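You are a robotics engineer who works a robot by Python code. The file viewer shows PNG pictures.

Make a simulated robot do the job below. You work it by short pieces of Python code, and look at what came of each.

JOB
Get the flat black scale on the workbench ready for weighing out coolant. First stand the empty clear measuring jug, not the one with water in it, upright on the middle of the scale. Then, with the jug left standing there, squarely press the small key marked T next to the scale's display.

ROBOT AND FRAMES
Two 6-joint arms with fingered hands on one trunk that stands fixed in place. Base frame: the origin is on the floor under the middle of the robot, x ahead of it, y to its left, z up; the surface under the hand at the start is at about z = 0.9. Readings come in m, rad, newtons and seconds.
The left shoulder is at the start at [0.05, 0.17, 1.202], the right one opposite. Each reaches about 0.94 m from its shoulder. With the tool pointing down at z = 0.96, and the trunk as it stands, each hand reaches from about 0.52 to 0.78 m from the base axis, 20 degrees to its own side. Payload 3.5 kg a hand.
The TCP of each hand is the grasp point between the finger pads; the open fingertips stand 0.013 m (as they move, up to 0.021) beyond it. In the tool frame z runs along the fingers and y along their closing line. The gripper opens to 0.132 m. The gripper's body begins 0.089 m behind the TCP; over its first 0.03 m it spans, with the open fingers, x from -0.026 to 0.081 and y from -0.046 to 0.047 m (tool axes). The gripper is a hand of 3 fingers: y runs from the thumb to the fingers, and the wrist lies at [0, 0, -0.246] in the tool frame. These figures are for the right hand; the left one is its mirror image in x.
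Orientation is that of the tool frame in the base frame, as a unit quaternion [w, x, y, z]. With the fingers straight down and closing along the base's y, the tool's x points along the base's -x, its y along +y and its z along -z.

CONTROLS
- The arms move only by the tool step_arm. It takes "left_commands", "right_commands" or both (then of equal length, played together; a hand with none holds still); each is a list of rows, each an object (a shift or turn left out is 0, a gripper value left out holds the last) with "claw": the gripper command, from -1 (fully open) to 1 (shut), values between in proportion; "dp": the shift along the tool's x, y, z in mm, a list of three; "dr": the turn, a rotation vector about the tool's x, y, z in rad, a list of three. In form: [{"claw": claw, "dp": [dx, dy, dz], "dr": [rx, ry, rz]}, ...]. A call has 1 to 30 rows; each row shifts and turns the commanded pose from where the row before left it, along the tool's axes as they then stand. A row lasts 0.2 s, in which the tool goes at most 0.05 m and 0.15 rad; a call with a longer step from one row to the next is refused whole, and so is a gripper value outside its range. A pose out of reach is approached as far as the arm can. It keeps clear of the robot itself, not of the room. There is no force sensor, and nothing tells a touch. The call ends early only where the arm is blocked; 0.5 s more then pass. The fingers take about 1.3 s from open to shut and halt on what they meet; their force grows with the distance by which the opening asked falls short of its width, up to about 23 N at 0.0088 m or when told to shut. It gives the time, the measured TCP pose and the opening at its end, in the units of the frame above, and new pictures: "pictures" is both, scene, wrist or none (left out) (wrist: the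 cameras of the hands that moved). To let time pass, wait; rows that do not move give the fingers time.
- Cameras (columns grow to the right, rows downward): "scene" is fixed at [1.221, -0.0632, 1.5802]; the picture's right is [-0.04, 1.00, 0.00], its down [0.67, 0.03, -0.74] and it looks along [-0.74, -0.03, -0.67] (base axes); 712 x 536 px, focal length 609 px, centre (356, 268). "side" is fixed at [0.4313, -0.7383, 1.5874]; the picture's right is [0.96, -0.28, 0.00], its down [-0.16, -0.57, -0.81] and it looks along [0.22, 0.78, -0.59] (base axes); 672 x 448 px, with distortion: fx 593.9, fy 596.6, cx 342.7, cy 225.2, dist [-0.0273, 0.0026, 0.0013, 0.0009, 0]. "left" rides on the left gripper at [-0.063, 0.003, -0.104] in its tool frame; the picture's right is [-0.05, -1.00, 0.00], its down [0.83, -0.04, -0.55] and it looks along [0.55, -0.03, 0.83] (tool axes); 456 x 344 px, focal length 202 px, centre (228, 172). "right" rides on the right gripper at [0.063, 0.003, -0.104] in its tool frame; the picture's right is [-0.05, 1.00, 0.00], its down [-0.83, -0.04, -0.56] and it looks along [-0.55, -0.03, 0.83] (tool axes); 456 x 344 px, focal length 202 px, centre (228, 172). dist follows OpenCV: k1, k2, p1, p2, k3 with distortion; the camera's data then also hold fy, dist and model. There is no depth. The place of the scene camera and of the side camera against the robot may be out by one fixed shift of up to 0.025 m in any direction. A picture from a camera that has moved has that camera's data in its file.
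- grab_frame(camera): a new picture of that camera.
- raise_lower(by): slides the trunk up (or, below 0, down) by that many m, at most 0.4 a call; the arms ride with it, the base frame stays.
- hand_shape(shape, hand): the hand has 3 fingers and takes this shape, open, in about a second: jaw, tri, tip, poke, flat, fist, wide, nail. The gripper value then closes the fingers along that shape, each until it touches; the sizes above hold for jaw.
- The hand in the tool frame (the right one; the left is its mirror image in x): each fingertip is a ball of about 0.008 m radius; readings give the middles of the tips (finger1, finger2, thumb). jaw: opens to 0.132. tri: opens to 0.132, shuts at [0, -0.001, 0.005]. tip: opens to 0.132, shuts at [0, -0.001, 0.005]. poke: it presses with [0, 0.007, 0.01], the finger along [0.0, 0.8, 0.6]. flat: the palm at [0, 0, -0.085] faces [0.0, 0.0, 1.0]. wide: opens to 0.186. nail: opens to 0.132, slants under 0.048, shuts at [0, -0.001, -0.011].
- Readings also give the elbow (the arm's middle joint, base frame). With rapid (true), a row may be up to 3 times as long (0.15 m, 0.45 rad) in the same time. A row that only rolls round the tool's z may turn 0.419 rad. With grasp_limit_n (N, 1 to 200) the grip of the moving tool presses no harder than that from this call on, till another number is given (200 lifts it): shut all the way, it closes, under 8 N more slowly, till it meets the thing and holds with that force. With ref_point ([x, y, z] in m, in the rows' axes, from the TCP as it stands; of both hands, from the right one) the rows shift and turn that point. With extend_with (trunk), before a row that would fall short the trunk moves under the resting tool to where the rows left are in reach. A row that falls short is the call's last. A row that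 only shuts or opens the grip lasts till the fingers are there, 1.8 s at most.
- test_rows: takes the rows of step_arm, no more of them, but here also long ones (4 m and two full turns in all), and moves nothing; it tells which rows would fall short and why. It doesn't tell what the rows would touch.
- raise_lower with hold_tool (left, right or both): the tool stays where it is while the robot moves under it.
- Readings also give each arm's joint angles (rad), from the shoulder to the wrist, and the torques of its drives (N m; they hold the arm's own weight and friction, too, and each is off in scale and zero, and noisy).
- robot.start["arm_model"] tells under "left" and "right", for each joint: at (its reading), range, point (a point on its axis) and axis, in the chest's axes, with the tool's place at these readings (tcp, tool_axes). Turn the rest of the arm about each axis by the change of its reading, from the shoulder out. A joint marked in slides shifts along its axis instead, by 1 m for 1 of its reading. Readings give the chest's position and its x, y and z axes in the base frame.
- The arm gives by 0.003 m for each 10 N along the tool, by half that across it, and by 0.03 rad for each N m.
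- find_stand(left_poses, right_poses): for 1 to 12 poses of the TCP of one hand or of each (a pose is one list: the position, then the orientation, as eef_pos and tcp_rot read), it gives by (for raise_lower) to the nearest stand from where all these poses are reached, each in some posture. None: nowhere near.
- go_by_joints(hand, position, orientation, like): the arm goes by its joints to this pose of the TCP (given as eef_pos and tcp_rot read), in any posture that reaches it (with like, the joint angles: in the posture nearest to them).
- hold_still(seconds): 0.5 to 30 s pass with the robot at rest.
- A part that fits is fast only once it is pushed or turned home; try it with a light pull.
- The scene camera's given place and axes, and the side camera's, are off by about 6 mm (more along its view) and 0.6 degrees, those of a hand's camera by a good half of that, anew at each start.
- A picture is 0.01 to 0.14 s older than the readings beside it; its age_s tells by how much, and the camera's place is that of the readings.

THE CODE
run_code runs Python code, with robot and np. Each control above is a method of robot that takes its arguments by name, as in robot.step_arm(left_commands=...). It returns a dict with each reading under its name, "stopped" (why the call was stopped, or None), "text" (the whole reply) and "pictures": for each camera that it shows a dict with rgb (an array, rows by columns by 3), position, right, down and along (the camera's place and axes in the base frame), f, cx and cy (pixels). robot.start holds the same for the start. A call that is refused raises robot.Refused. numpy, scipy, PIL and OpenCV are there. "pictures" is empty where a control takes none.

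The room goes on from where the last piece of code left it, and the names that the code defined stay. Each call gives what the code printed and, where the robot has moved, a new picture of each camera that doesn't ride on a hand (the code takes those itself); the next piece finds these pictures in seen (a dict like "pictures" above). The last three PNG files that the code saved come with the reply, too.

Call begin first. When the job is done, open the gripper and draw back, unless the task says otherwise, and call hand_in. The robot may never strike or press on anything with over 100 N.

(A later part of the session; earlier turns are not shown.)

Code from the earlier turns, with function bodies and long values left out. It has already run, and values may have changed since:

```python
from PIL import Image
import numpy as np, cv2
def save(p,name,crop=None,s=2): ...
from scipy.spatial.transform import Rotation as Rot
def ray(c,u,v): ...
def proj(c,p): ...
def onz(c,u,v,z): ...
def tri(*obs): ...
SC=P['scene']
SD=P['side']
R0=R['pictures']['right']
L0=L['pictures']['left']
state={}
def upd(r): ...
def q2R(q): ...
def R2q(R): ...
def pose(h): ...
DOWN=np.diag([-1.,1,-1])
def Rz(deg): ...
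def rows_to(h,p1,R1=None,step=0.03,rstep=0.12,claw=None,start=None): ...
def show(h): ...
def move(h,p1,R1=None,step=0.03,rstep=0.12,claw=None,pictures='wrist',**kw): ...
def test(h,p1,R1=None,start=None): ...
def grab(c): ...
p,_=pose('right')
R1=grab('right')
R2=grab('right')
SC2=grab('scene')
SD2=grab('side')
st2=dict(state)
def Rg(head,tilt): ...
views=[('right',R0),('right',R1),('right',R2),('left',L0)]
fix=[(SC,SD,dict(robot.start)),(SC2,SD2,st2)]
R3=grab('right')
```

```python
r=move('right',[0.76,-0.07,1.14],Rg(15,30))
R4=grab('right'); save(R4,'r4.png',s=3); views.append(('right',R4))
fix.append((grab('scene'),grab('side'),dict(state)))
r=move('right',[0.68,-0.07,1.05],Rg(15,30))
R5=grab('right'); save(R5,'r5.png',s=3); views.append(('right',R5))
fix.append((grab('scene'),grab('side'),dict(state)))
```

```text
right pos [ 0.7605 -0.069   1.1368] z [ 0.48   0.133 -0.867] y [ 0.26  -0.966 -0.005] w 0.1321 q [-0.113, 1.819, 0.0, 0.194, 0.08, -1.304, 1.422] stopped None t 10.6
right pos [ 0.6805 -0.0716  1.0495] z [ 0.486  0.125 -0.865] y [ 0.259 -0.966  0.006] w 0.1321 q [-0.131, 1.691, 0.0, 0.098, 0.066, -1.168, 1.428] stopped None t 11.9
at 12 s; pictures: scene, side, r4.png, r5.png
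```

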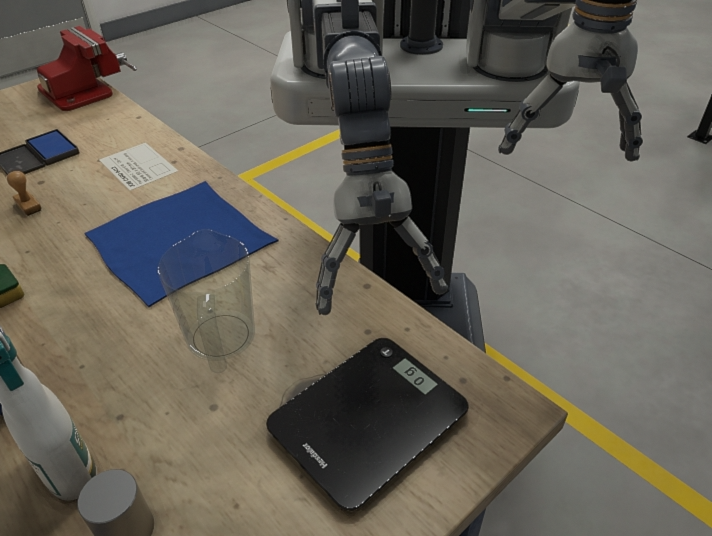

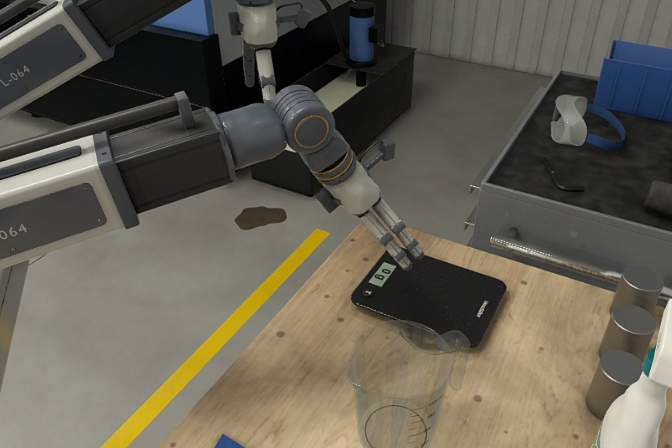

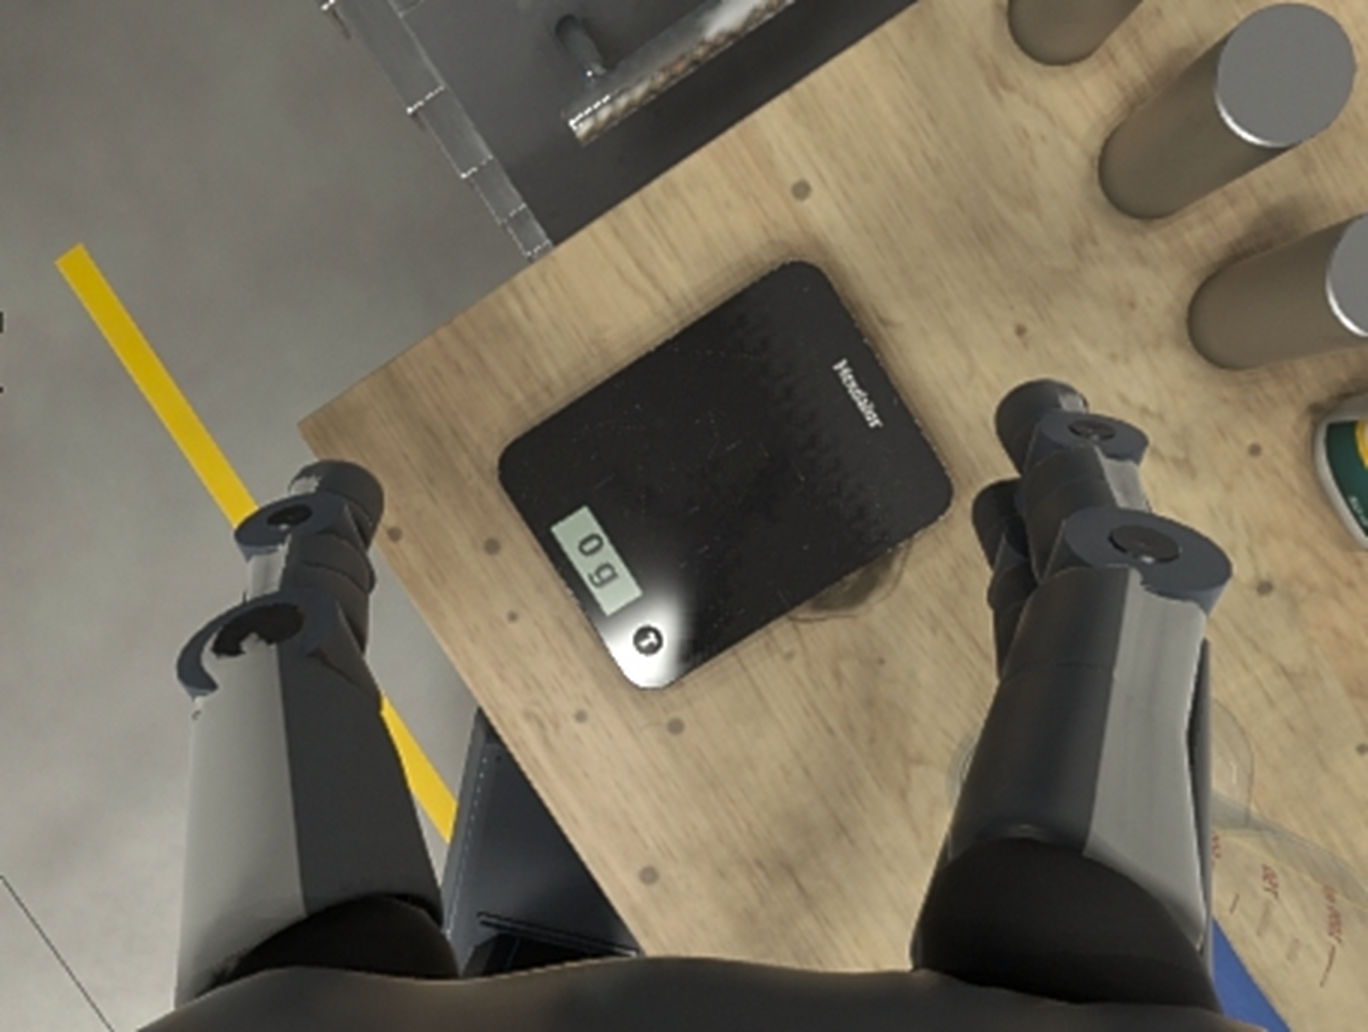

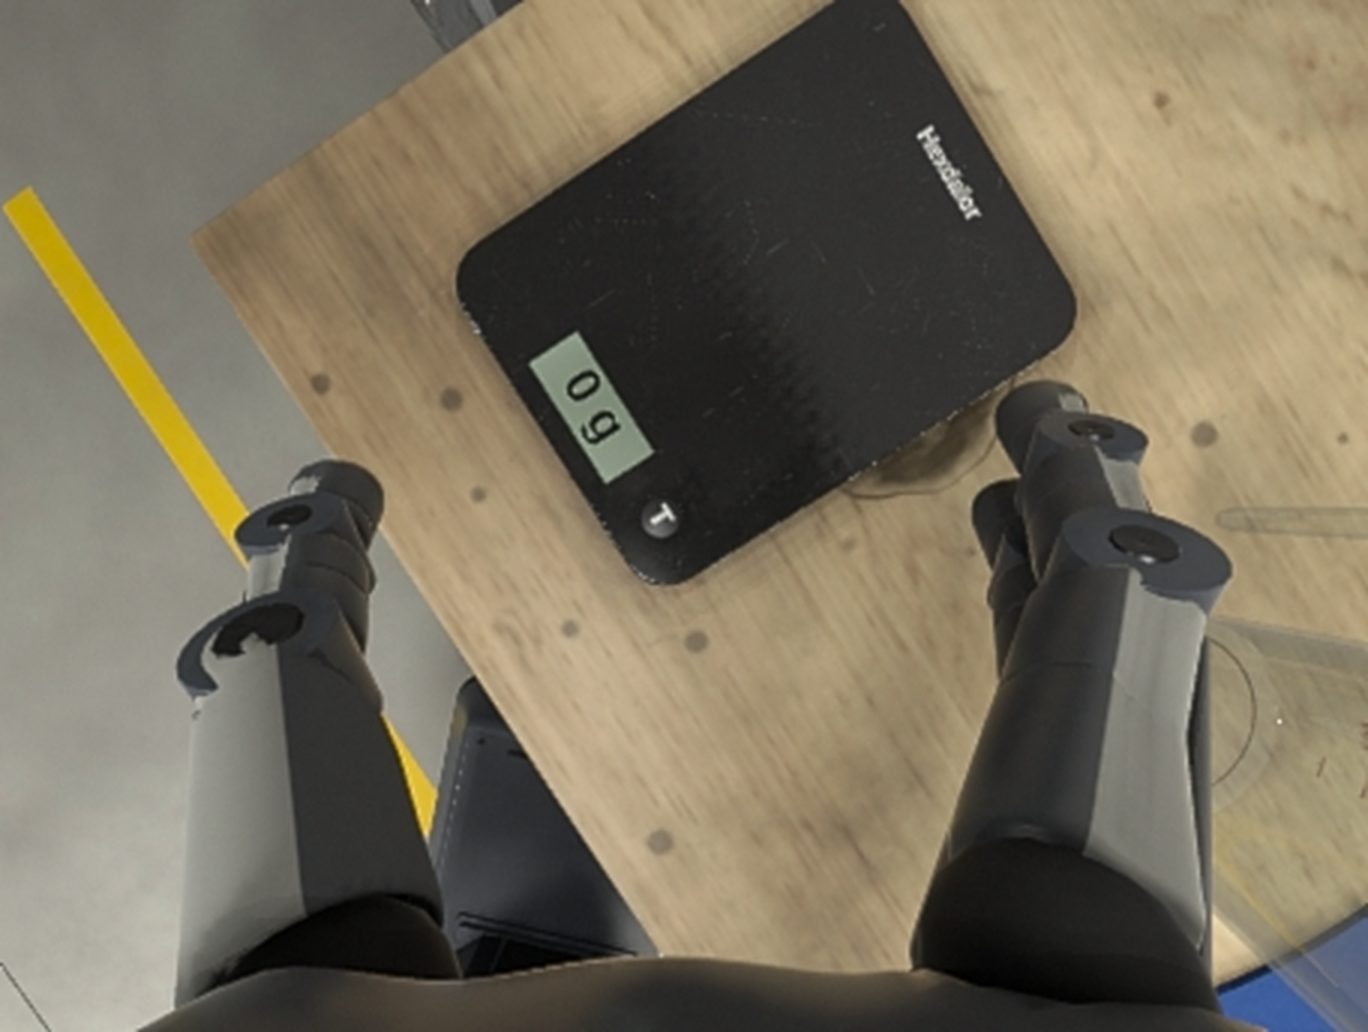

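```python
from scipy.optimize import least_squares
C={'R0':R0,'R1':R1,'R2':R2,'R3':R3,'R4':R4,'R5':R5,'L0':L0,'SC':SC,'SD':SD}
def conv(n,uv):
    u,v=uv
    if n in('R0','L0','SC'): return (u/2,v/2)
    if n=='SD': return (u/4+300,v/4+200)
    return (u/3,v/3)
O={
'k1':dict(R3=(126,248),R4=(394,535),R5=(320,383),SC=(1013,757),SD=(210,161)),
'k2':dict(R3=(216,259),R4=(491,546),R5=(451,399),SC=(926,762),SD=(262,237)),
'k3':dict(R3=(236,326),R4=(512,616),R5=(478,494),SC=(891,715),SD=(190,282),L0=(633,24)),
'k4':dict(R3=(302,421),R4=(581,716),R5=(570,629),SC=(814,659),L0=(679,107)),
'k5':dict(R3=(388,429),R4=(675,726),R5=(696,641),SC=(736,664),SD=(165,480),L0=(751,103)),
'k6':dict(R4=(649,875),R5=(659,842),SC=(734,572),L0=(709,220),R0=(704,144)),
'k7':dict(R3=(729,277),R5=(1204,434),SC=(427,815),SD=(710,794),R1=(1074,256)),
'k8':dict(R3=(825,280),R5=(1343,438),SC=(334,827),SD=(822,929),R1=(1047,355)),
'k9':dict(R3=(921,286),R4=(1264,588),SC=(240,834),SD=(1102,945),R2=(1162,179)),
'k10':dict(R3=(689,44),R4=(1020,330),R5=(1161,100),SC=(472,1012),SD=(965,595)),
'k12':dict(R3=(736,557),R1=(774,294),R2=(791,229),R0=(437,230)),
'cA':dict(R3=(880,597),R1=(741,434),R2=(842,372),R0=(339,232),SC=(298,612)),
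'cB':dict(R3=(565,777),R1=(487,95),R2=(471,246),SC=(557,481),L0=(810,325)),
'cC':dict(R1=(234,363),R2=(435,556),SC=(411,363),L0=(860,441)),
'cD':dict(R1=(502,589),R2=(721,626),SC=(170,468),R0=(68,15)),
'd1':dict(R5=(578,332),R4=(586,506),R3=(287,205),SC=(853,788),SD=(386,264)),
'd2':dict(R5=(654,454),R4=(642,595),R3=(341,289),SC=(786,737),SD=(326,350)),
'd3':dict(R5=(607,483),R4=(606,615),R3=(308,310),SC=(810,716),SD=(274,331)),
'd4':dict(R5=(529,363),R4=(551,526),R3=(255,226),SC=(875,769),SD=(338,248)),
'key':dict(R5=(660,519),R4=(648,640),R3=(345,331),SC=(772,704),SD=(271,374),L0=(766,13)),
'ring':dict(R3=(713.5,477),R1=(862,254),R2=(855,130),R0=(466.8,271.8),SC=(442,671.6)),
'tc':dict(R3=(38,147),R4=(298,425),R5=(191,237),SC=(1135,827),SD=(270,61),R0=(880,344)),
}
def adj(c,d,local=True):
    A=np.stack([c['right'],c['down'],c['along']],1).astype(float)
    u,_,vt=np.linalg.svd(A);A=u@vt
    B=A@Rot.from_rotvec(d[3:6]).as_matrix()
    c2=dict(c);c2['position']=np.array(c['position'])+A@d[:3];c2['right'],c2['down'],c2['along']=B.T
    return c2
names=list(O);grp={'R':0,'L':1,'SC':2,'SD':3}
def gi(n): return grp[n] if n in grp else grp[n[0]]
hv=[n for n in C if n[0]=='R']
def cams(x):
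    out={}
    for n in C:
        c=adj(C[n],x[6*gi(n):6*gi(n)+6])
        if n in hv: i=hv.index(n); c=adj(c,x[24+6*i:30+6*i])
        out[n]=c
    return out
N0=24+6*len(hv)
def res(x):
    cs=cams(x);X=x[N0:].reshape(-1,3);r=[]
    for i,k in enumerate(names):
        for n,uv in O[k].items(): r+=list((proj(cs[n],X[i])[0]-conv(n,uv))/0.4)
    r+=list(x[0:3]/0.003)+list(x[3:6]/0.006)+list(x[6:9]/0.003)+list(x[9:12]/0.006)
    r+=list(x[12:15]/0.02)+list(x[15:18]/0.01)+list(x[18:21]/0.02)+list(x[21:24]/0.01)
    for i in range(len(hv)): r+=list(x[24+6*i:27+6*i]/0.0005)+list(x[27+6*i:30+6*i]/0.002)
    kz=[X[i,2] for i,k in enumerate(names) if k[0]=='k' and k!='key']
    r+=list((np.array(kz)-np.mean(kz))/0.0005)
    return np.array(r)
x0=np.r_[np.zeros(N0),np.concatenate([tri(*[(C[n],*conv(n,uv)) for n,uv in O[k].items()])[0] for k in names])]
s=least_squares(res,x0,loss='soft_l1',x_scale=0.01)
xb=s.x;print('rms',np.sqrt(np.mean(s.fun**2)),np.abs(s.fun).max())
print(xb[:24].reshape(4,6).round(4))
PT=dict(zip(names,xb[N0:].reshape(-1,3)))
for k in names: print(k,PT[k].round(4))
CC=cams(xb)
print(CC['SC']['position']-SC['position'],CC['SD']['position']-SD['position'])
```

```text
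rms 7.680758651730544 100.31604486596422
[[ 0.0011 -0.0008 -0.0031  0.0003 -0.0027 -0.0019]
 [ 0.0012 -0.0012  0.0012  0.001   0.0003 -0.0025]
 [-0.0096  0.0019  0.0046  0.0067 -0.0138  0.0016]
 [-0.0046  0.0072 -0.0065 -0.0045  0.0002  0.003 ]]
k1 [0.6879 0.1029 0.8974]
k2 [0.694  0.0425 0.8971]
k3 [0.6539 0.0216 0.8973]
k4 [ 0.602  -0.033   0.8973]
k5 [ 0.6092 -0.0914  0.8972]
k6 [ 0.5113 -0.0959  0.8976]
k7 [ 0.7517 -0.292   0.8974]
k8 [ 0.7631 -0.3519  0.8972]
k9 [ 0.7716 -0.4119  0.8976]
k10 [ 0.8861 -0.2357  0.8974]
k12 [ 0.5757 -0.3368  0.8974]
cA [ 0.5717 -0.4334  0.901 ]
cB [ 0.4026 -0.2551  0.8992]
cC [ 0.2264 -0.4254  0.8995]
cD [ 0.396  -0.6039  0.8986]
d1 [ 0.7324 -0.0125  0.9159]
d2 [ 0.6895 -0.0548  0.9141]
d3 [ 0.6726 -0.0378  0.9157]
d4 [0.7159 0.0049 0.9155]
key [ 0.6634 -0.0642  0.9169]
ring [ 0.6246 -0.309   0.8962]
tc [0.7405 0.1752 0.8948]
[-0.00174133 -0.00968814 -0.00450796] [-0.00709072 -0.00785564 -0.00196066]
at 12 s; pictures: none, as the robot has not moved
```

```python
for it in range(2):
    bad=[]
    for k in names:
        for n,uv in O[k].items():
            e=proj(CC[n],PT[k])[0]-conv(n,uv)
            if np.linalg.norm(e)>1.3: print(k,n,e.round(1)); bad.append((k,n)) if np.linalg.norm(e)>2.5 else None
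    for k,n in bad: del O[k][n]
    s=least_squares(res,xb,loss='soft_l1',x_scale=0.01);xb=s.x;CC=cams(xb);PT=dict(zip(names,xb[N0:].reshape(-1,3)))
    print('rms',np.sqrt(np.mean(s.fun**2)))
print(xb[:24].reshape(4,6).round(4))
for k in ['k1','d1','d2','d3','d4','key','ring']: print(k,PT[k].round(4))
def cal(c,n): return adj(c,xb[6*gi(n):6*gi(n)+6])
# rectified top views
def rect(c,z,cx,cy,half,res_=0.0003):
    n=int(2*half/res_); g=(np.arange(n)+.5)*res_-half
    Xs,Ys=np.meshgrid(cx-g,cy-g,indexing='ij')
    uv=proj(c,np.stack([Xs.ravel(),Ys.ravel(),np.full(n*n,z)],1)).reshape(n,n,2)-.5
    return cv2.remap(np.asarray(c['rgb']).astype(np.uint8),uv[...,0].astype(np.float32),uv[...,1].astype(np.float32),cv2.INTER_CUBIC)
for nm in ['R4','SC']:
    im=rect(CC[nm],0.915,0.77,-0.075,0.15)
    g=cv2.cvtColor(im,cv2.COLOR_RGB2GRAY)
    m=((im[...,0].astype(int)-im[...,2])<10).astype(np.uint8)
    m=cv2.morphologyEx(m,cv2.MORPH_OPEN,np.ones((9,9)))
    cs,_=cv2.findContours(m,cv2.RETR_EXTERNAL,cv2.CHAIN_APPROX_NONE)
    c=[c for c in cs if cv2.pointPolygonTest(c,(500,500),False)>0][0]
    rr=cv2.minAreaRect(c);print(nm,'centre',0.77+0.15-(rr[0][1]+.5)*.0003,-0.075+.15-(rr[0][0]+.5)*.0003,np.array(rr[1])*.0003,rr[2])
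    cv2.polylines(im,[cv2.boxPoints(rr).astype(np.int32)],True,(255,0,0),1)
    Image.fromarray(im).save(nm+'.png')
print('spout',tri((CC['R3'],722/3,649/3),(CC['R1'],776/3,339/3),(CC['R2'],778/3,282/3),(CC['SC'],205.3,229)))
```

```text
k9 SD [-40.1  33.7]
d1 SC [-1.7  0.1]
rms 0.5765147354861283
d1 SC [-1.7  0.1]
rms 0.5765147312815876
[[ 0.0011 -0.0009 -0.0029  0.0002 -0.0026 -0.0019]
 [ 0.0011 -0.0012  0.0012  0.0012  0.0003 -0.0026]
 [-0.0096  0.0022  0.0046  0.0067 -0.0139  0.0016]
 [-0.0013  0.0055 -0.0063 -0.0063 -0.0029  0.003 ]]
k1 [0.688  0.1029 0.8972]
d1 [ 0.7325 -0.0125  0.9157]
d2 [ 0.6897 -0.0548  0.9139]
d3 [ 0.6727 -0.0378  0.9155]
d4 [0.716  0.0049 0.9153]
key [ 0.6635 -0.0641  0.9167]
ring [ 0.6247 -0.309   0.8959]
R4 centre 0.7630999816894531 -0.08640001831054687 [0.16716004 0.21679893] 45.0
SC centre 0.7655749816894531 -0.08632501831054686 [0.17373613 0.21892026] 45.0
spout (array([ 0.554 , -0.3243,  1.0412]), [0.0034, 0.0022, 0.0014, 0.0008])
at 12 s; pictures: R4.png, SC.png
```

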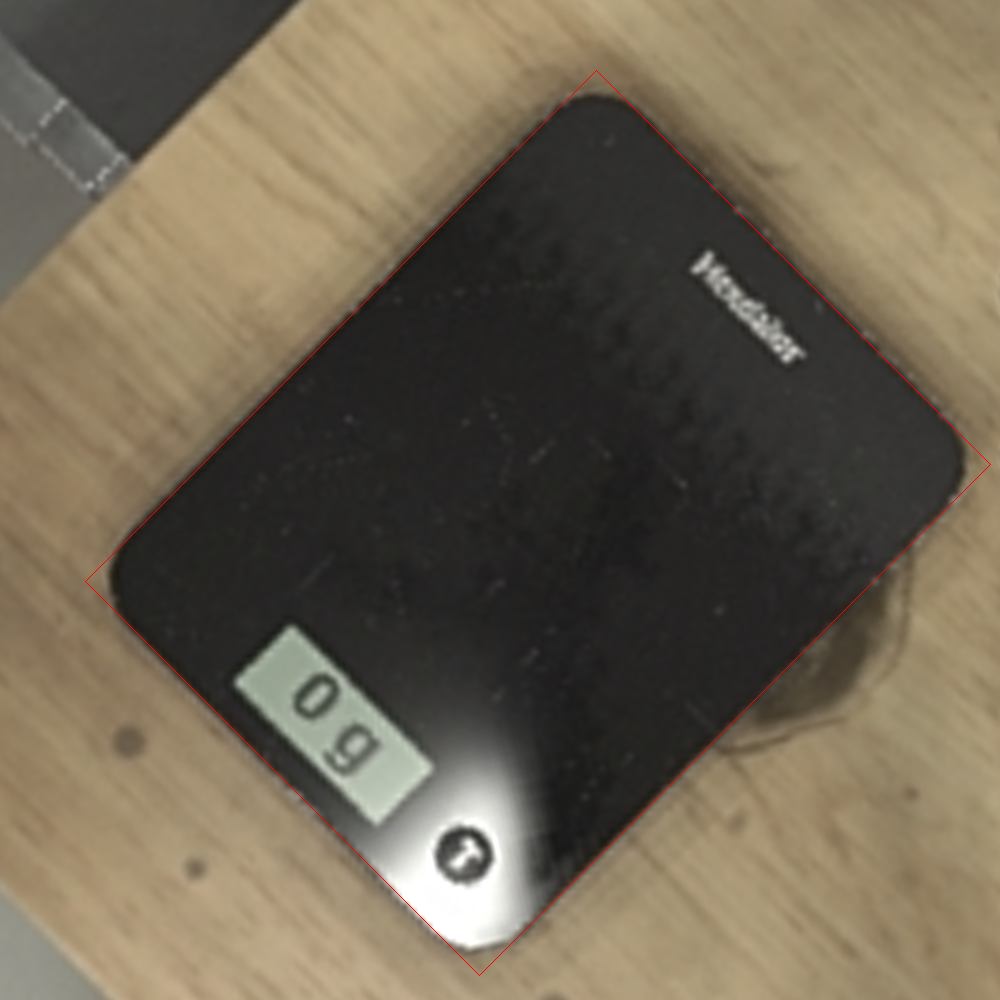

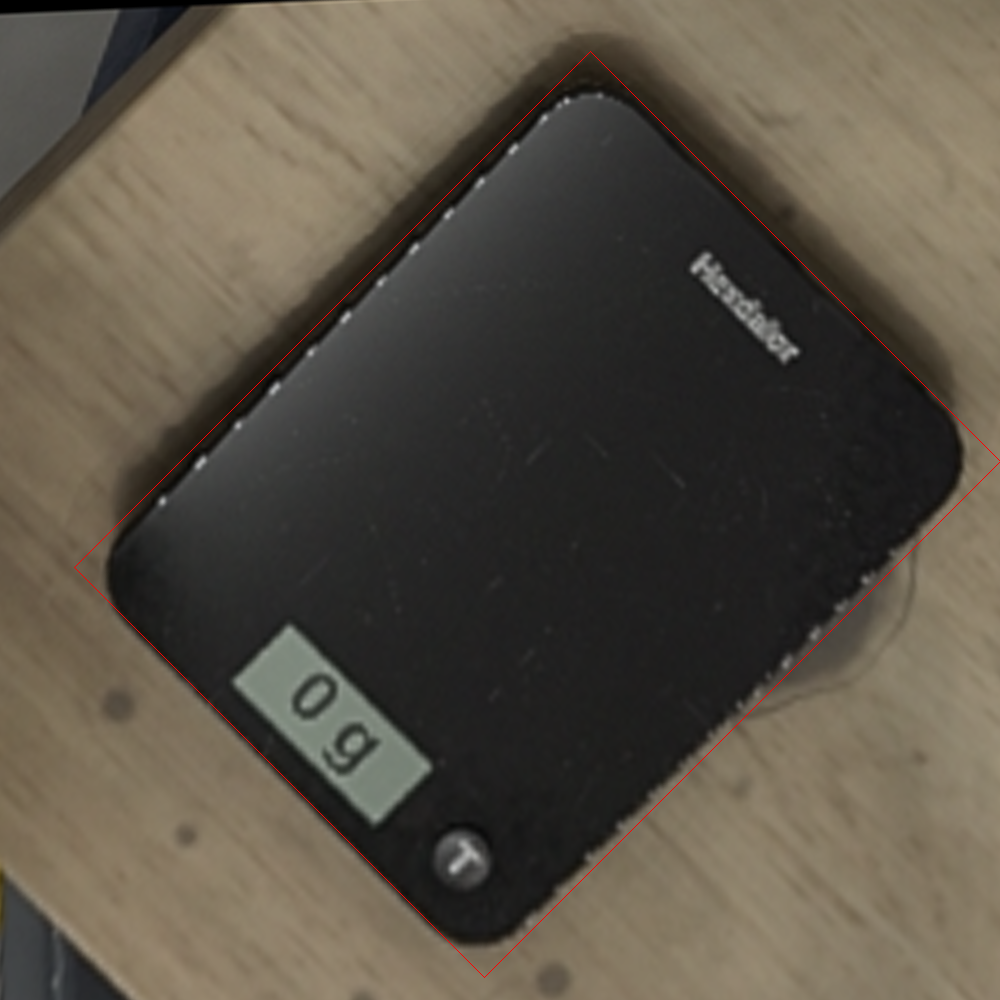

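```python
def circ(c,r,z,n=90):
    t=np.linspace(0,2*np.pi,n);return np.stack([c[0]+r*np.cos(t),c[1]+r*np.sin(t),np.full(n,z)],1)
from PIL import ImageDraw
def over(c,sets,crop,s):
    im=Image.fromarray(np.asarray(c['rgb']).astype(np.uint8)).crop(crop);im=im.resize((im.width*s,im.height*s),Image.LANCZOS)
    d=ImageDraw.Draw(im)
    for S in sets:
        for u,v in proj(c,S):
            u=(u-crop[0])*s;v=(v-crop[1])*s;d.ellipse([u-1.2,v-1.2,u+1.2,v+1.2],fill=(255,0,0))
    return im
def side_by(ims,name):
    W=sum(i.width for i in ims);H=max(i.height for i in ims);o=Image.new('RGB',(W,H));x=0
    for i in ims:o.paste(i,(x,0));x+=i.width
    o.save(name)
J=np.array([0.6247,-0.309])
sets=[circ(J,0.058,1.042,40),circ(J,0.0405,0.897,40)]
side_by([over(CC['SC'],sets,(140,215,280,385),5),over(CC['R3'],sets,(180,75,300,225),6)],'a.png')
side_by([over(CC['SD'],sets,(335,300,485,448),5),over(CC['R1'],sets,(250,40,400,160),6)],'b.png')
print(onz(CC['R3'],713/3,257/3,1.03),onz(CC['R3'],722/3,649/3,1.042))
```

```text
[ 0.71688465 -0.28731717  1.03      ] [ 0.55456295 -0.32758354  1.042     ]
at 12 s; pictures: a.png, b.png
```

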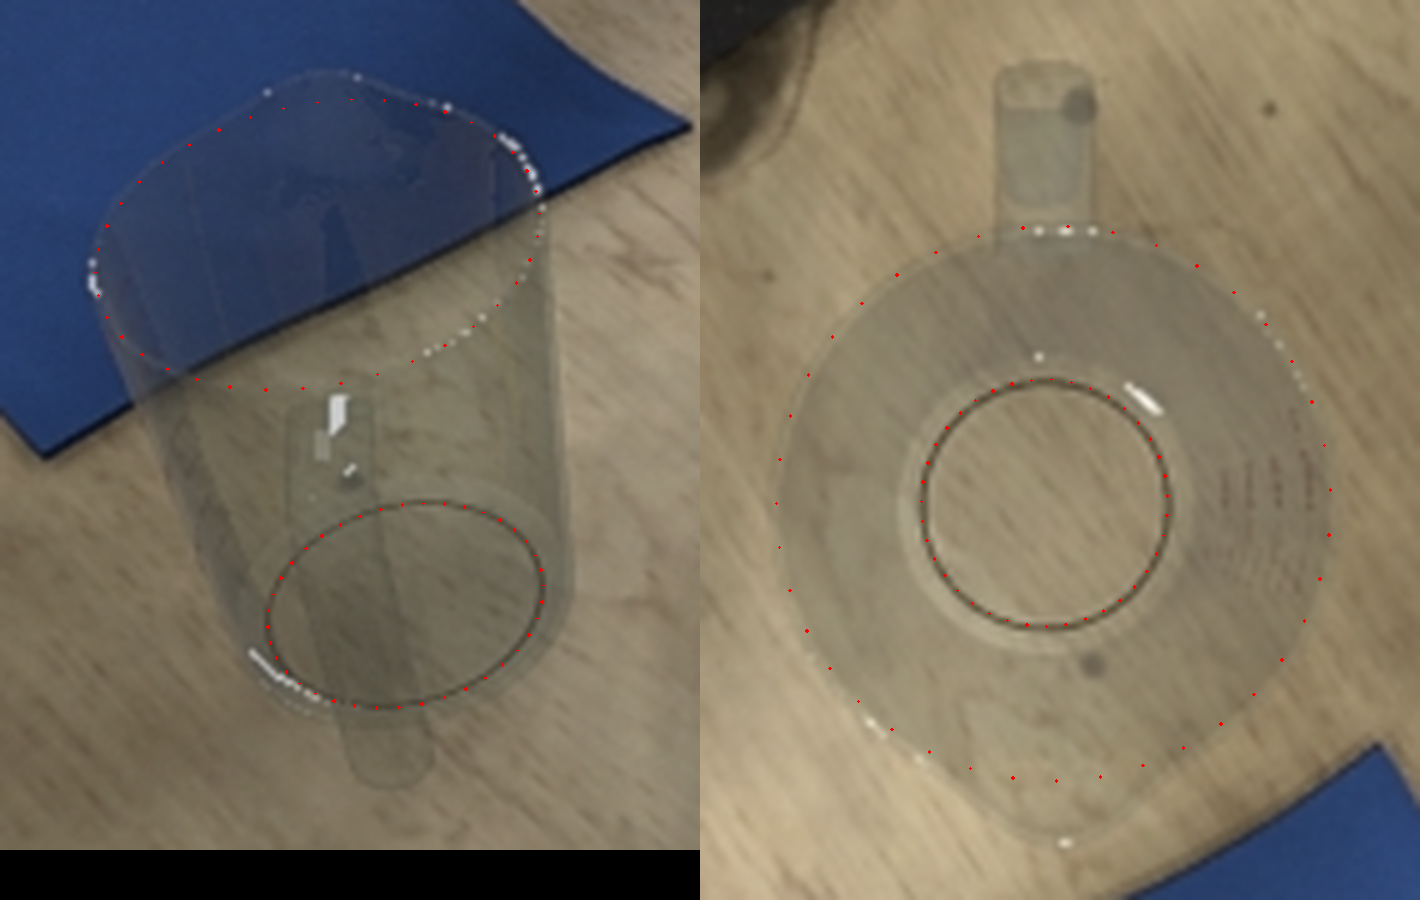

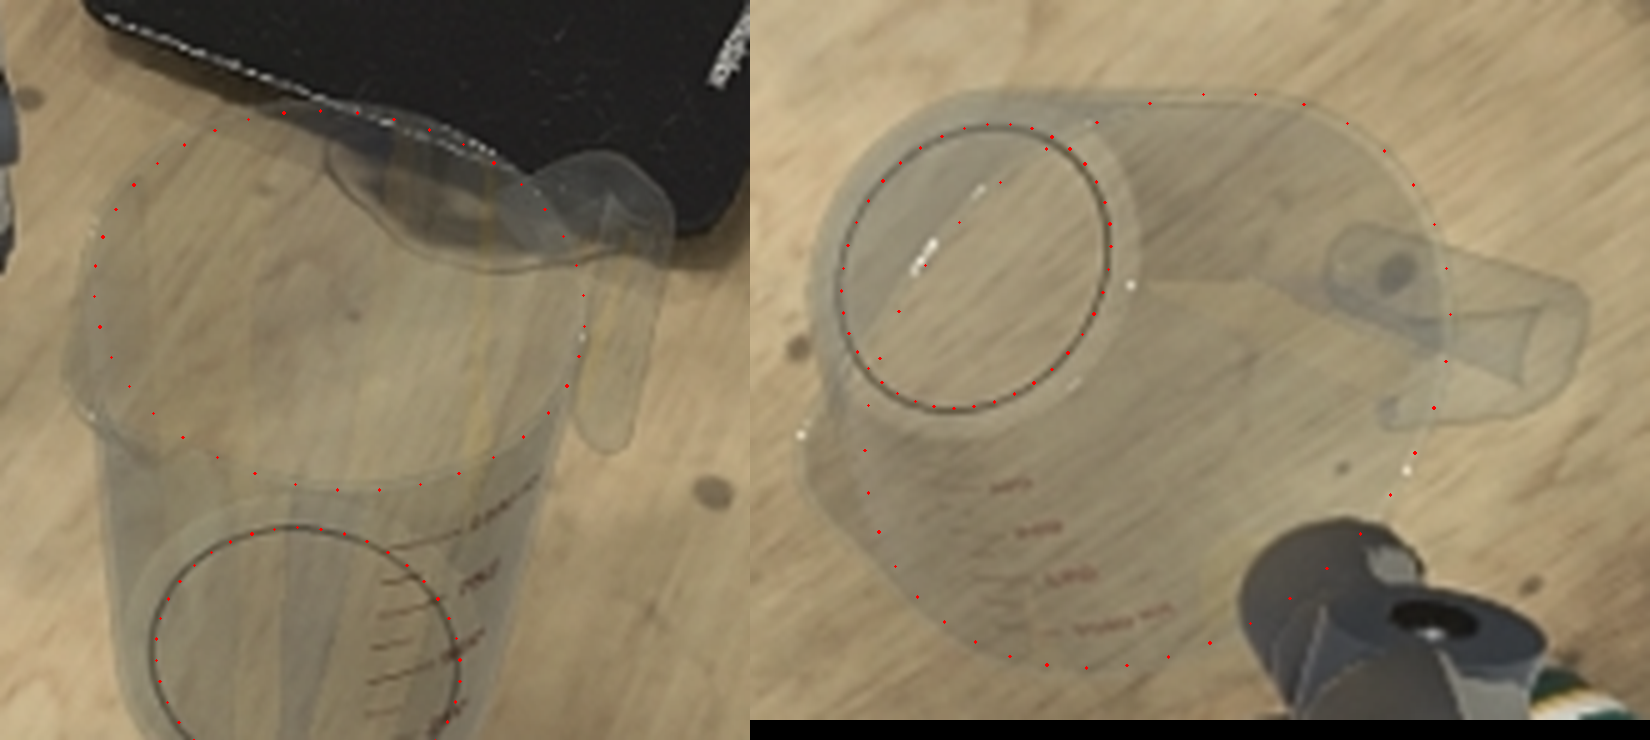

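```python
def toolplane(c,h,x=0.006,ys=(-0.11,0.11),zs=(-0.13,0.03),res_=0.00025):
    p,R_=pose(h)
    Y,Z=np.meshgrid(np.arange(ys[0],ys[1],res_),np.arange(zs[0],zs[1],res_))
    Pw=p+np.stack([np.full(Y.size,x),Y.ravel(),Z.ravel()],1)@R_.T
    uv=proj(c,Pw).reshape(*Y.shape,2)-.5
    im=cv2.remap(np.asarray(c['rgb']).astype(np.uint8),uv[...,0].astype(np.float32),uv[...,1].astype(np.float32),cv2.INTER_CUBIC)
    im=np.ascontiguousarray((255*(im/255.)**0.7).astype(np.uint8))
    for y in(-0.056,0,0.056): cv2.line(im,(int((y-ys[0])/res_),0),(int((y-ys[0])/res_),im.shape[0]),(255,0,0),1)
    for z in(-0.08,-0.06,-0.04,-0.02,0): cv2.line(im,(0,int((z-zs[0])/res_)),(im.shape[1],int((z-zs[0])/res_)),(0,255,0),1)
    for t in state[h+'_fingertips']: cv2.circle(im,(int((t[1]-ys[0])/res_),int((t[2]-zs[0])/res_)),32,(255,255,0),1)
    return Image.fromarray(im)
r=move('right',[0.70,-0.07,1.12],Rg(0,45))
a=toolplane(cal(grab('scene'),'SC'),'right')
upd(robot.step_arm(right_commands=[{'claw':-0.7}]));show('right');print(state['right_fingertips'])
b=toolplane(cal(grab('scene'),'SC'),'right')
side_by([a,b],'a.png')
```

```text
right pos [ 0.6996 -0.0701  1.1222] z [ 0.703  0.002 -0.711] y [ 0.001 -1.    -0.002] w 0.1321 q [-0.206, 1.768, 0.0, 0.075, -0.169, -1.005, 1.81] stopped None t 13.1
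right pos [ 0.6995 -0.0701  1.1221] z [ 0.703  0.    -0.711] y [ 0. -1.  0.] w 0.11 q [-0.206, 1.768, 0.0, 0.073, -0.169, -1.004, 1.81] stopped None t 14.6
[[0.0123, 0.0607, 0.0061], [-0.0118, 0.0599, 0.0061], [0.0, -0.0593, 0.0048]]
at 15 s; pictures: scene, side, a.png
```

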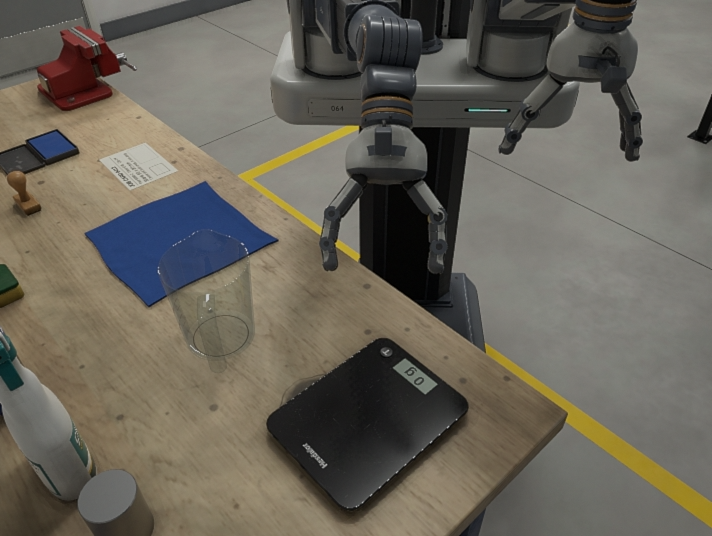

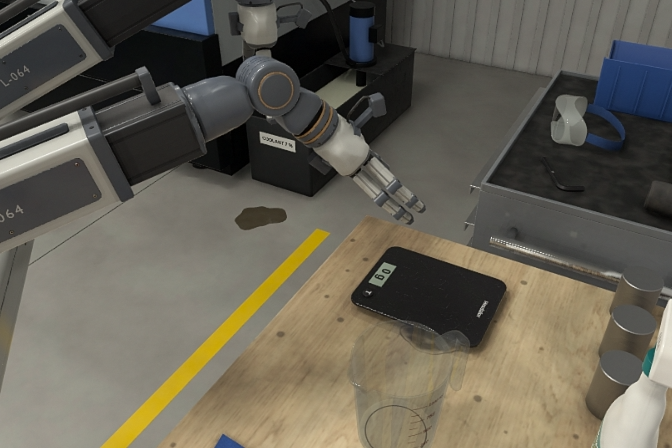

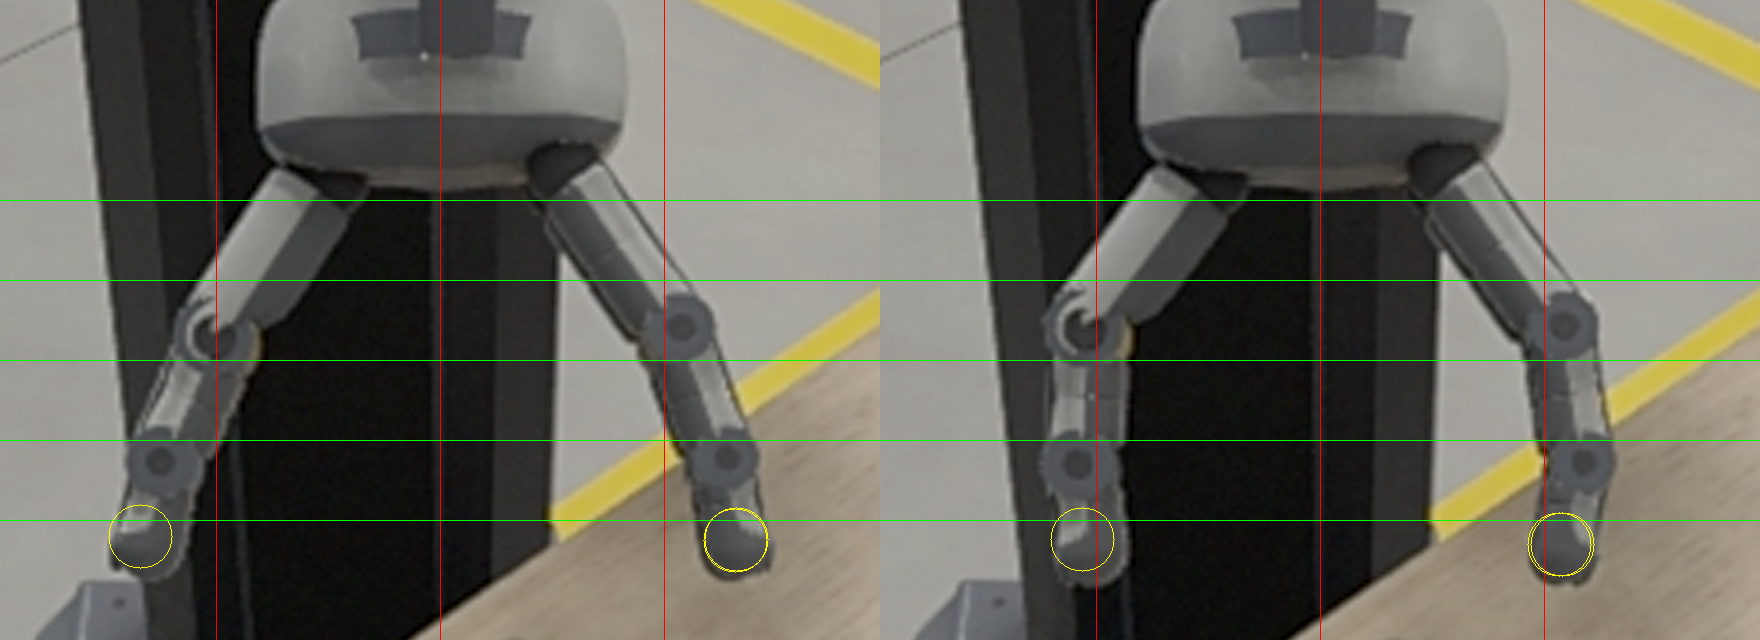

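```python
upd(robot.step_arm(right_commands=[{'claw':-1}]))
upd(robot.hand_shape(shape='wide',hand='right'));show('right');print(state['right_fingertips'])
ims=[toolplane(cal(grab('scene'),'SC'),'right')]
for cl in(-0.6,-0.35,-0.2):
    upd(robot.step_arm(right_commands=[{'claw':cl}]));show('right');print(state['right_fingertips'])
    ims.append(toolplane(cal(grab('scene'),'SC'),'right'))
side_by(ims[:2],'a.png');side_by(ims[2:],'b.png')
```

```text
right pos [ 0.6995 -0.0702  1.1221] z [ 0.703  0.    -0.711] y [ 0. -1.  0.] w 0.1858 q [-0.206, 1.768, 0.0, 0.073, -0.169, -1.004, 1.81] stopped None t 16.2
[[0.0123, 0.1014, -0.0117], [-0.012, 0.1012, -0.012], [-0.0001, -0.1012, -0.0158]]
right pos [ 0.6995 -0.0702  1.1221] z [ 0.703  0.    -0.711] y [ 0. -1.  0.] w 0.1464 q [-0.206, 1.768, 0.0, 0.073, -0.169, -1.004, 1.81] stopped None t 18.2
[[0.0119, 0.082, 0.0011], [-0.012, 0.0814, 0.0012], [0.0001, -0.0841, -0.0013]]
right pos [ 0.6995 -0.0702  1.1221] z [ 0.703  0.    -0.711] y [ 0. -1.  0.] w 0.1228 q [-0.206, 1.768, 0.0, 0.073, -0.169, -1.004, 1.81] stopped None t 19.7
[[0.0123, 0.0616, 0.0091], [-0.0113, 0.0596, 0.0078], [-0.0004, -0.0596, 0.0082]]
right pos [ 0.6995 -0.0702  1.1221] z [ 0.703  0.    -0.711] y [ 0. -1.  0.] w 0.1125 q [-0.206, 1.768, 0.0, 0.073, -0.169, -1.004, 1.81] stopped None t 20.6
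[[0.0116, 0.0635, 0.006], [-0.0112, 0.0621, 0.0059], [-0.0005, -0.0625, 0.0049]]
at 21 s; pictures: scene, side, a.png, b.png
```

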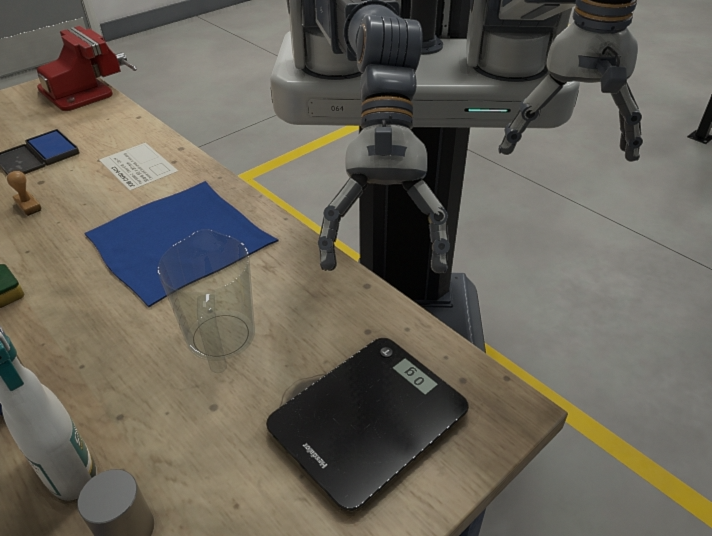

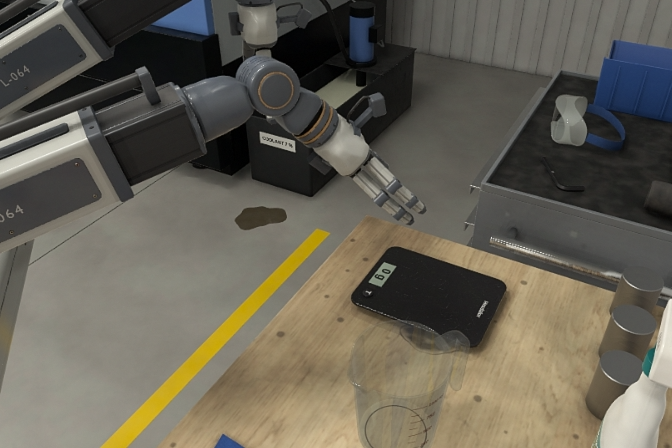

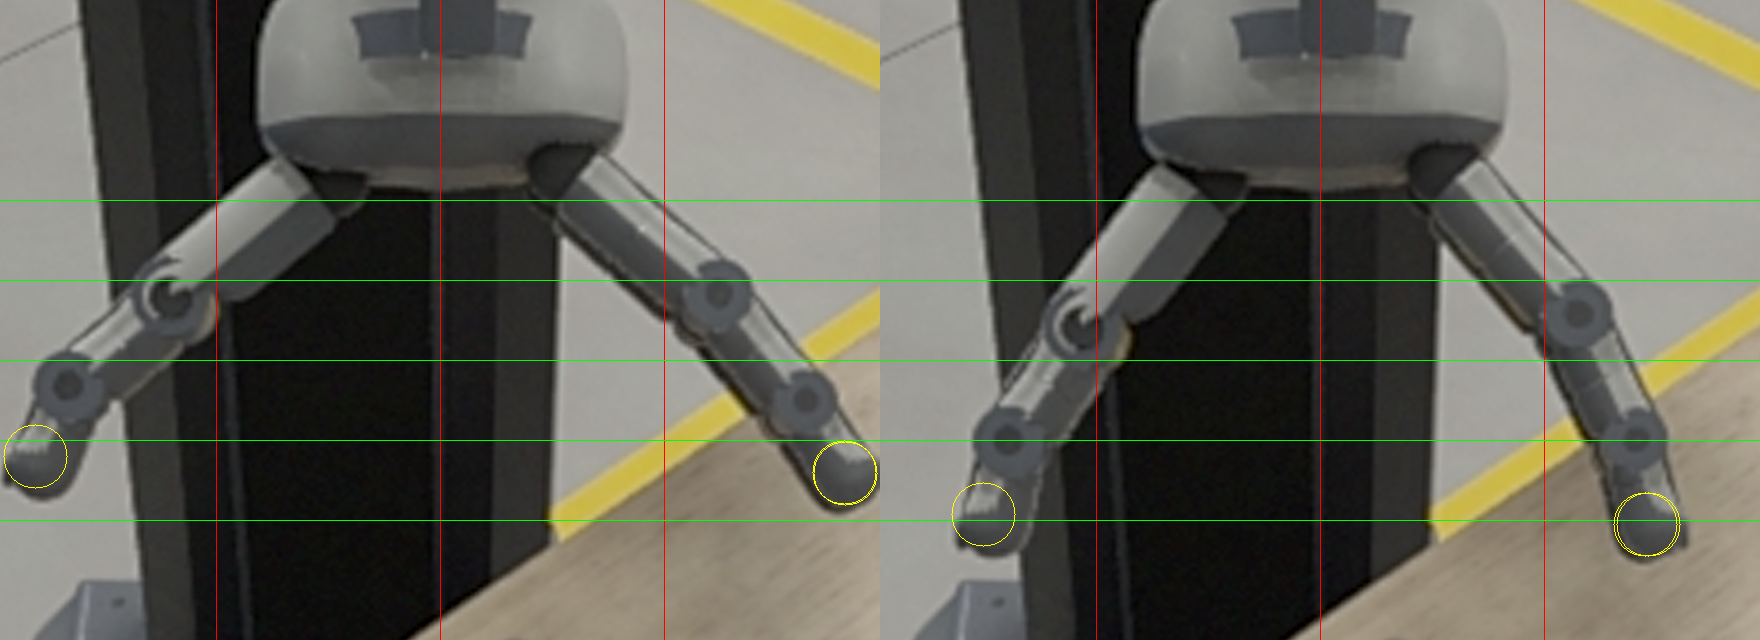

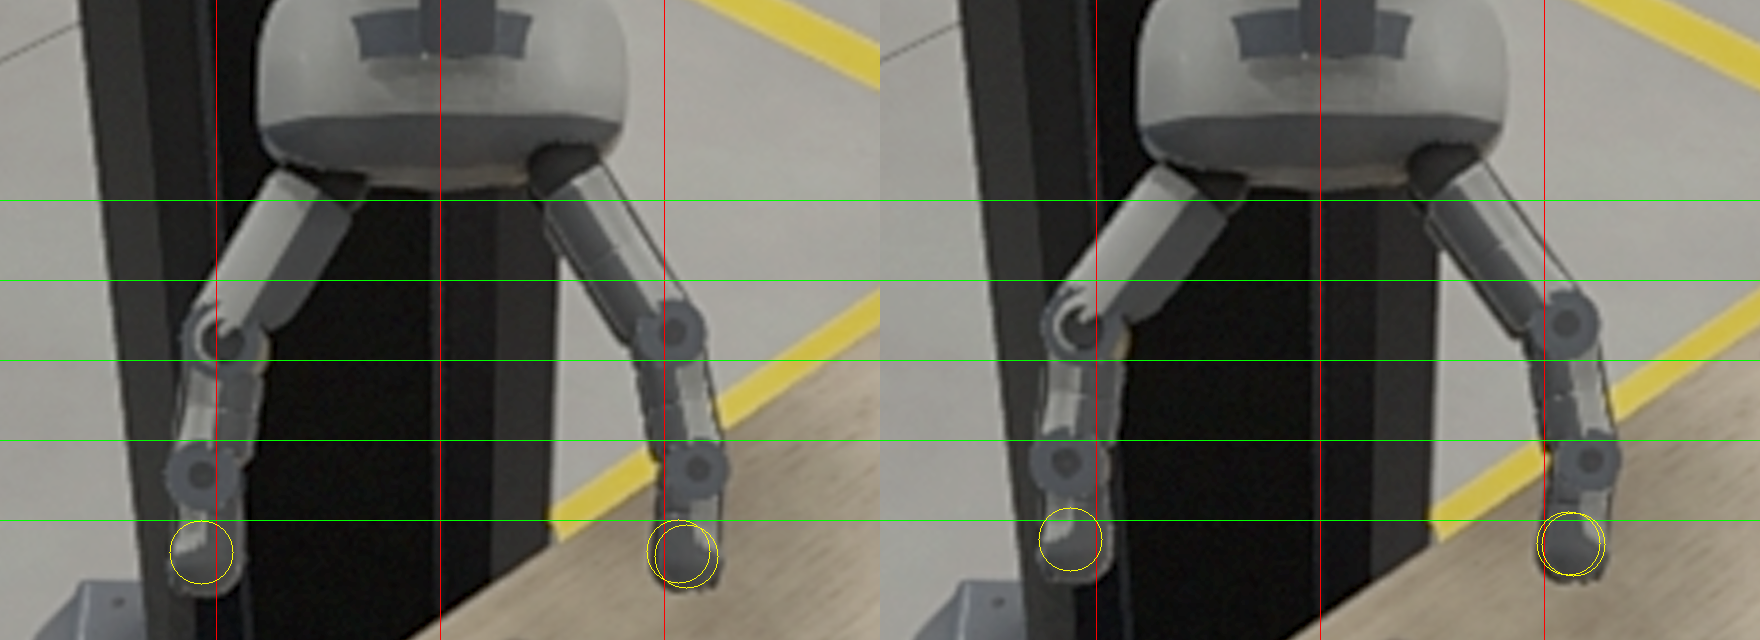

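```python
upd(robot.step_arm(right_commands=[{'claw':-0.85}]))
RG=Rg(14,50)
G=np.array([J[0],J[1],1.015])-0.004*RG[:,2]
print(G)
test('right',G+[0,0,0.10],RG)
r=move('right',G+[0,0,0.10],RG,step=0.025)
test('right',G,RG)
r=move('right',G+[0,0,0.055],RG,step=0.015)
c=cal(grab('right'),'R')
over(c,sets,(0,0,456,344),3).save('a.png')
```

```text
[ 0.62172684 -0.30974129  1.01757115]
every row is in reach
right fingertips at the last pose, as now bent (base frame): [[0.647, -0.401, 1.13], [0.632, -0.405, 1.112], [0.592, -0.22, 1.122]]
right pos [ 0.6214 -0.3076  1.1173] z [ 0.746  0.184 -0.64 ] y [ 0.241 -0.971  0.001] w 0.1731 q [0.443, 1.744, 0.0, 0.016, 0.586, -1.077, 0.778] stopped None t 24.8
every row is in reach
right fingertips at the last pose, as now bent (base frame): [[0.647, -0.403, 1.031], [0.632, -0.407, 1.012], [0.592, -0.222, 1.023]]
right pos [ 0.6222 -0.3115  1.0716] z [ 0.744  0.187 -0.642] y [ 0.243 -0.97  -0.   ] w 0.1731 q [0.452, 1.639, 0.0, 0.01, 0.628, -0.993, 0.702] stopped None t 25.8
at 26 s; pictures: scene, side, a.png
```

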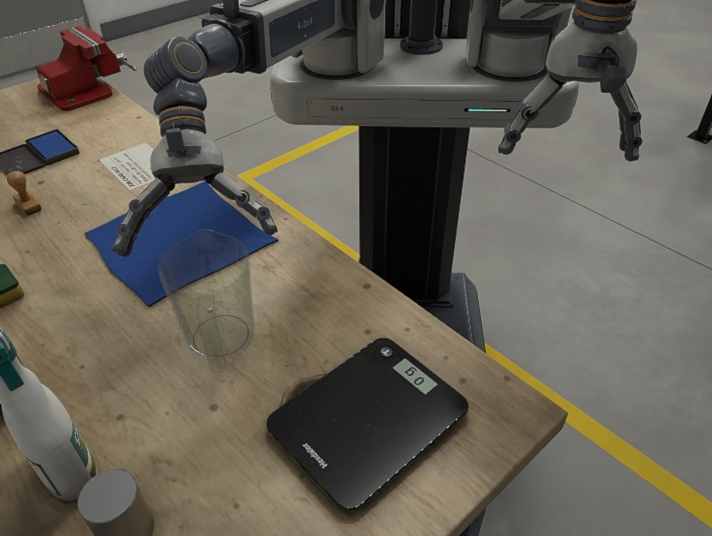

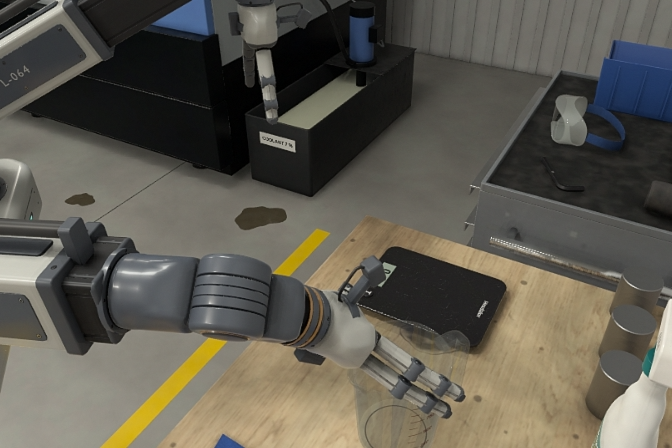

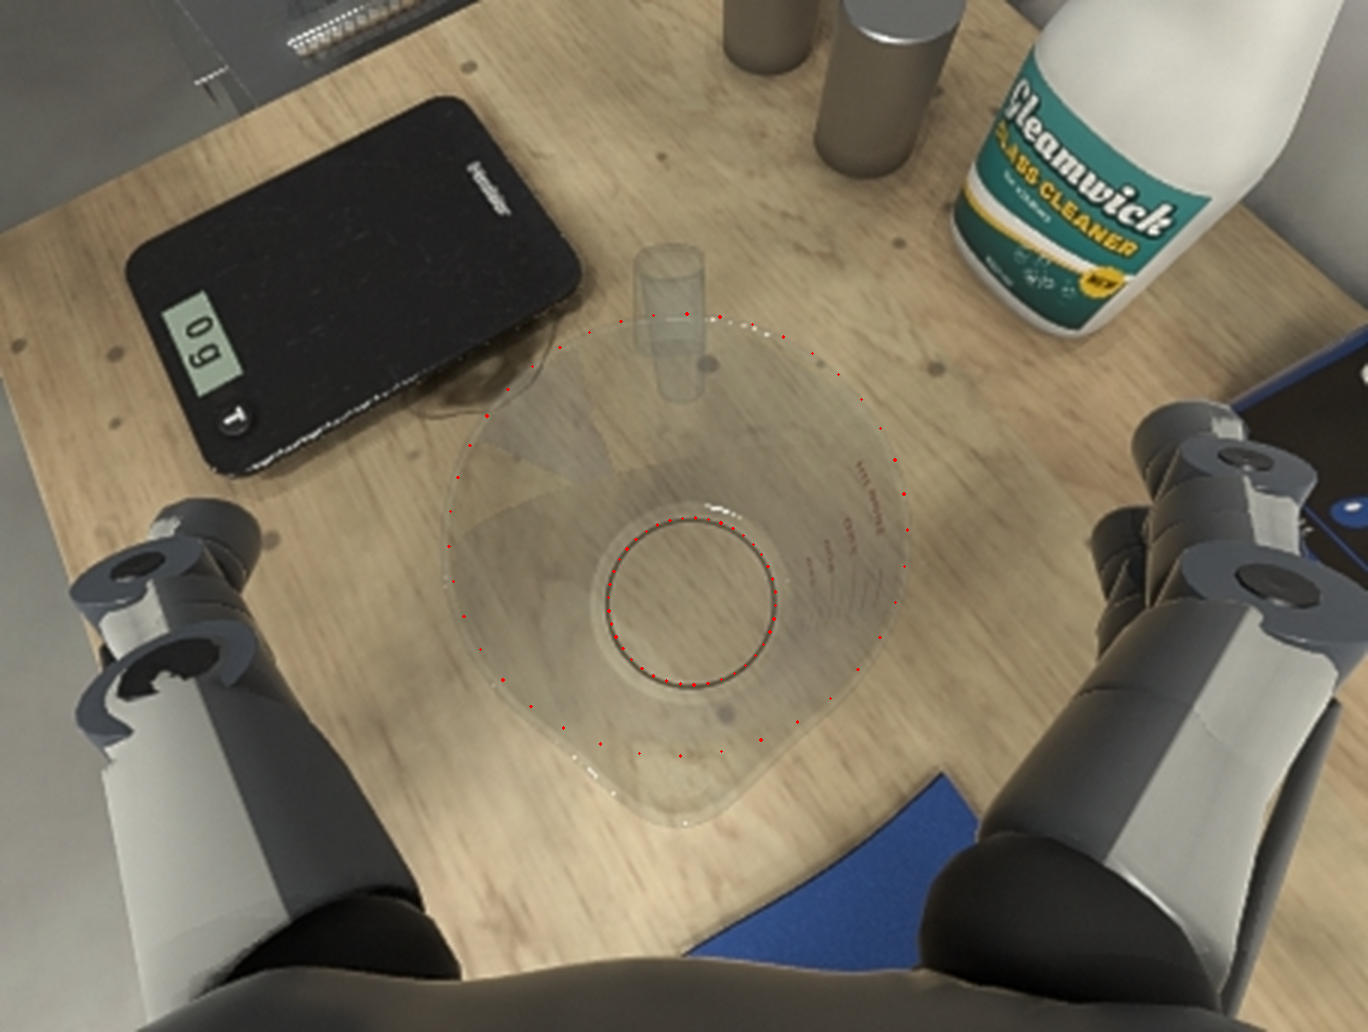

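```python
r=move('right',G+[0,0,0.012],RG,step=0.008)
r=move('right',G,RG,step=0.005)
c=cal(grab('right'),'R')
over(c,sets,(0,0,456,344),3).save('a.png')
save(grab('side'),'b.png',crop=(250,270,500,448),s=5)
```

```text
right pos [ 0.6215 -0.3112  1.0293] z [ 0.745  0.185 -0.64 ] y [ 0.242 -0.97   0.002] w 0.1731 q [0.447, 1.541, 0.0, 0.009, 0.667, -0.915, 0.635] stopped None t 27.4
right pos [ 0.6216 -0.3098  1.017 ] z [ 0.738  0.185 -0.648] y [ 0.242 -0.97  -0.002] w 0.1731 q [0.443, 1.518, 0.0, 0.01, 0.667, -0.899, 0.628] stopped None t 28.3
at 28 s; pictures: scene, side, a.png, b.png
```

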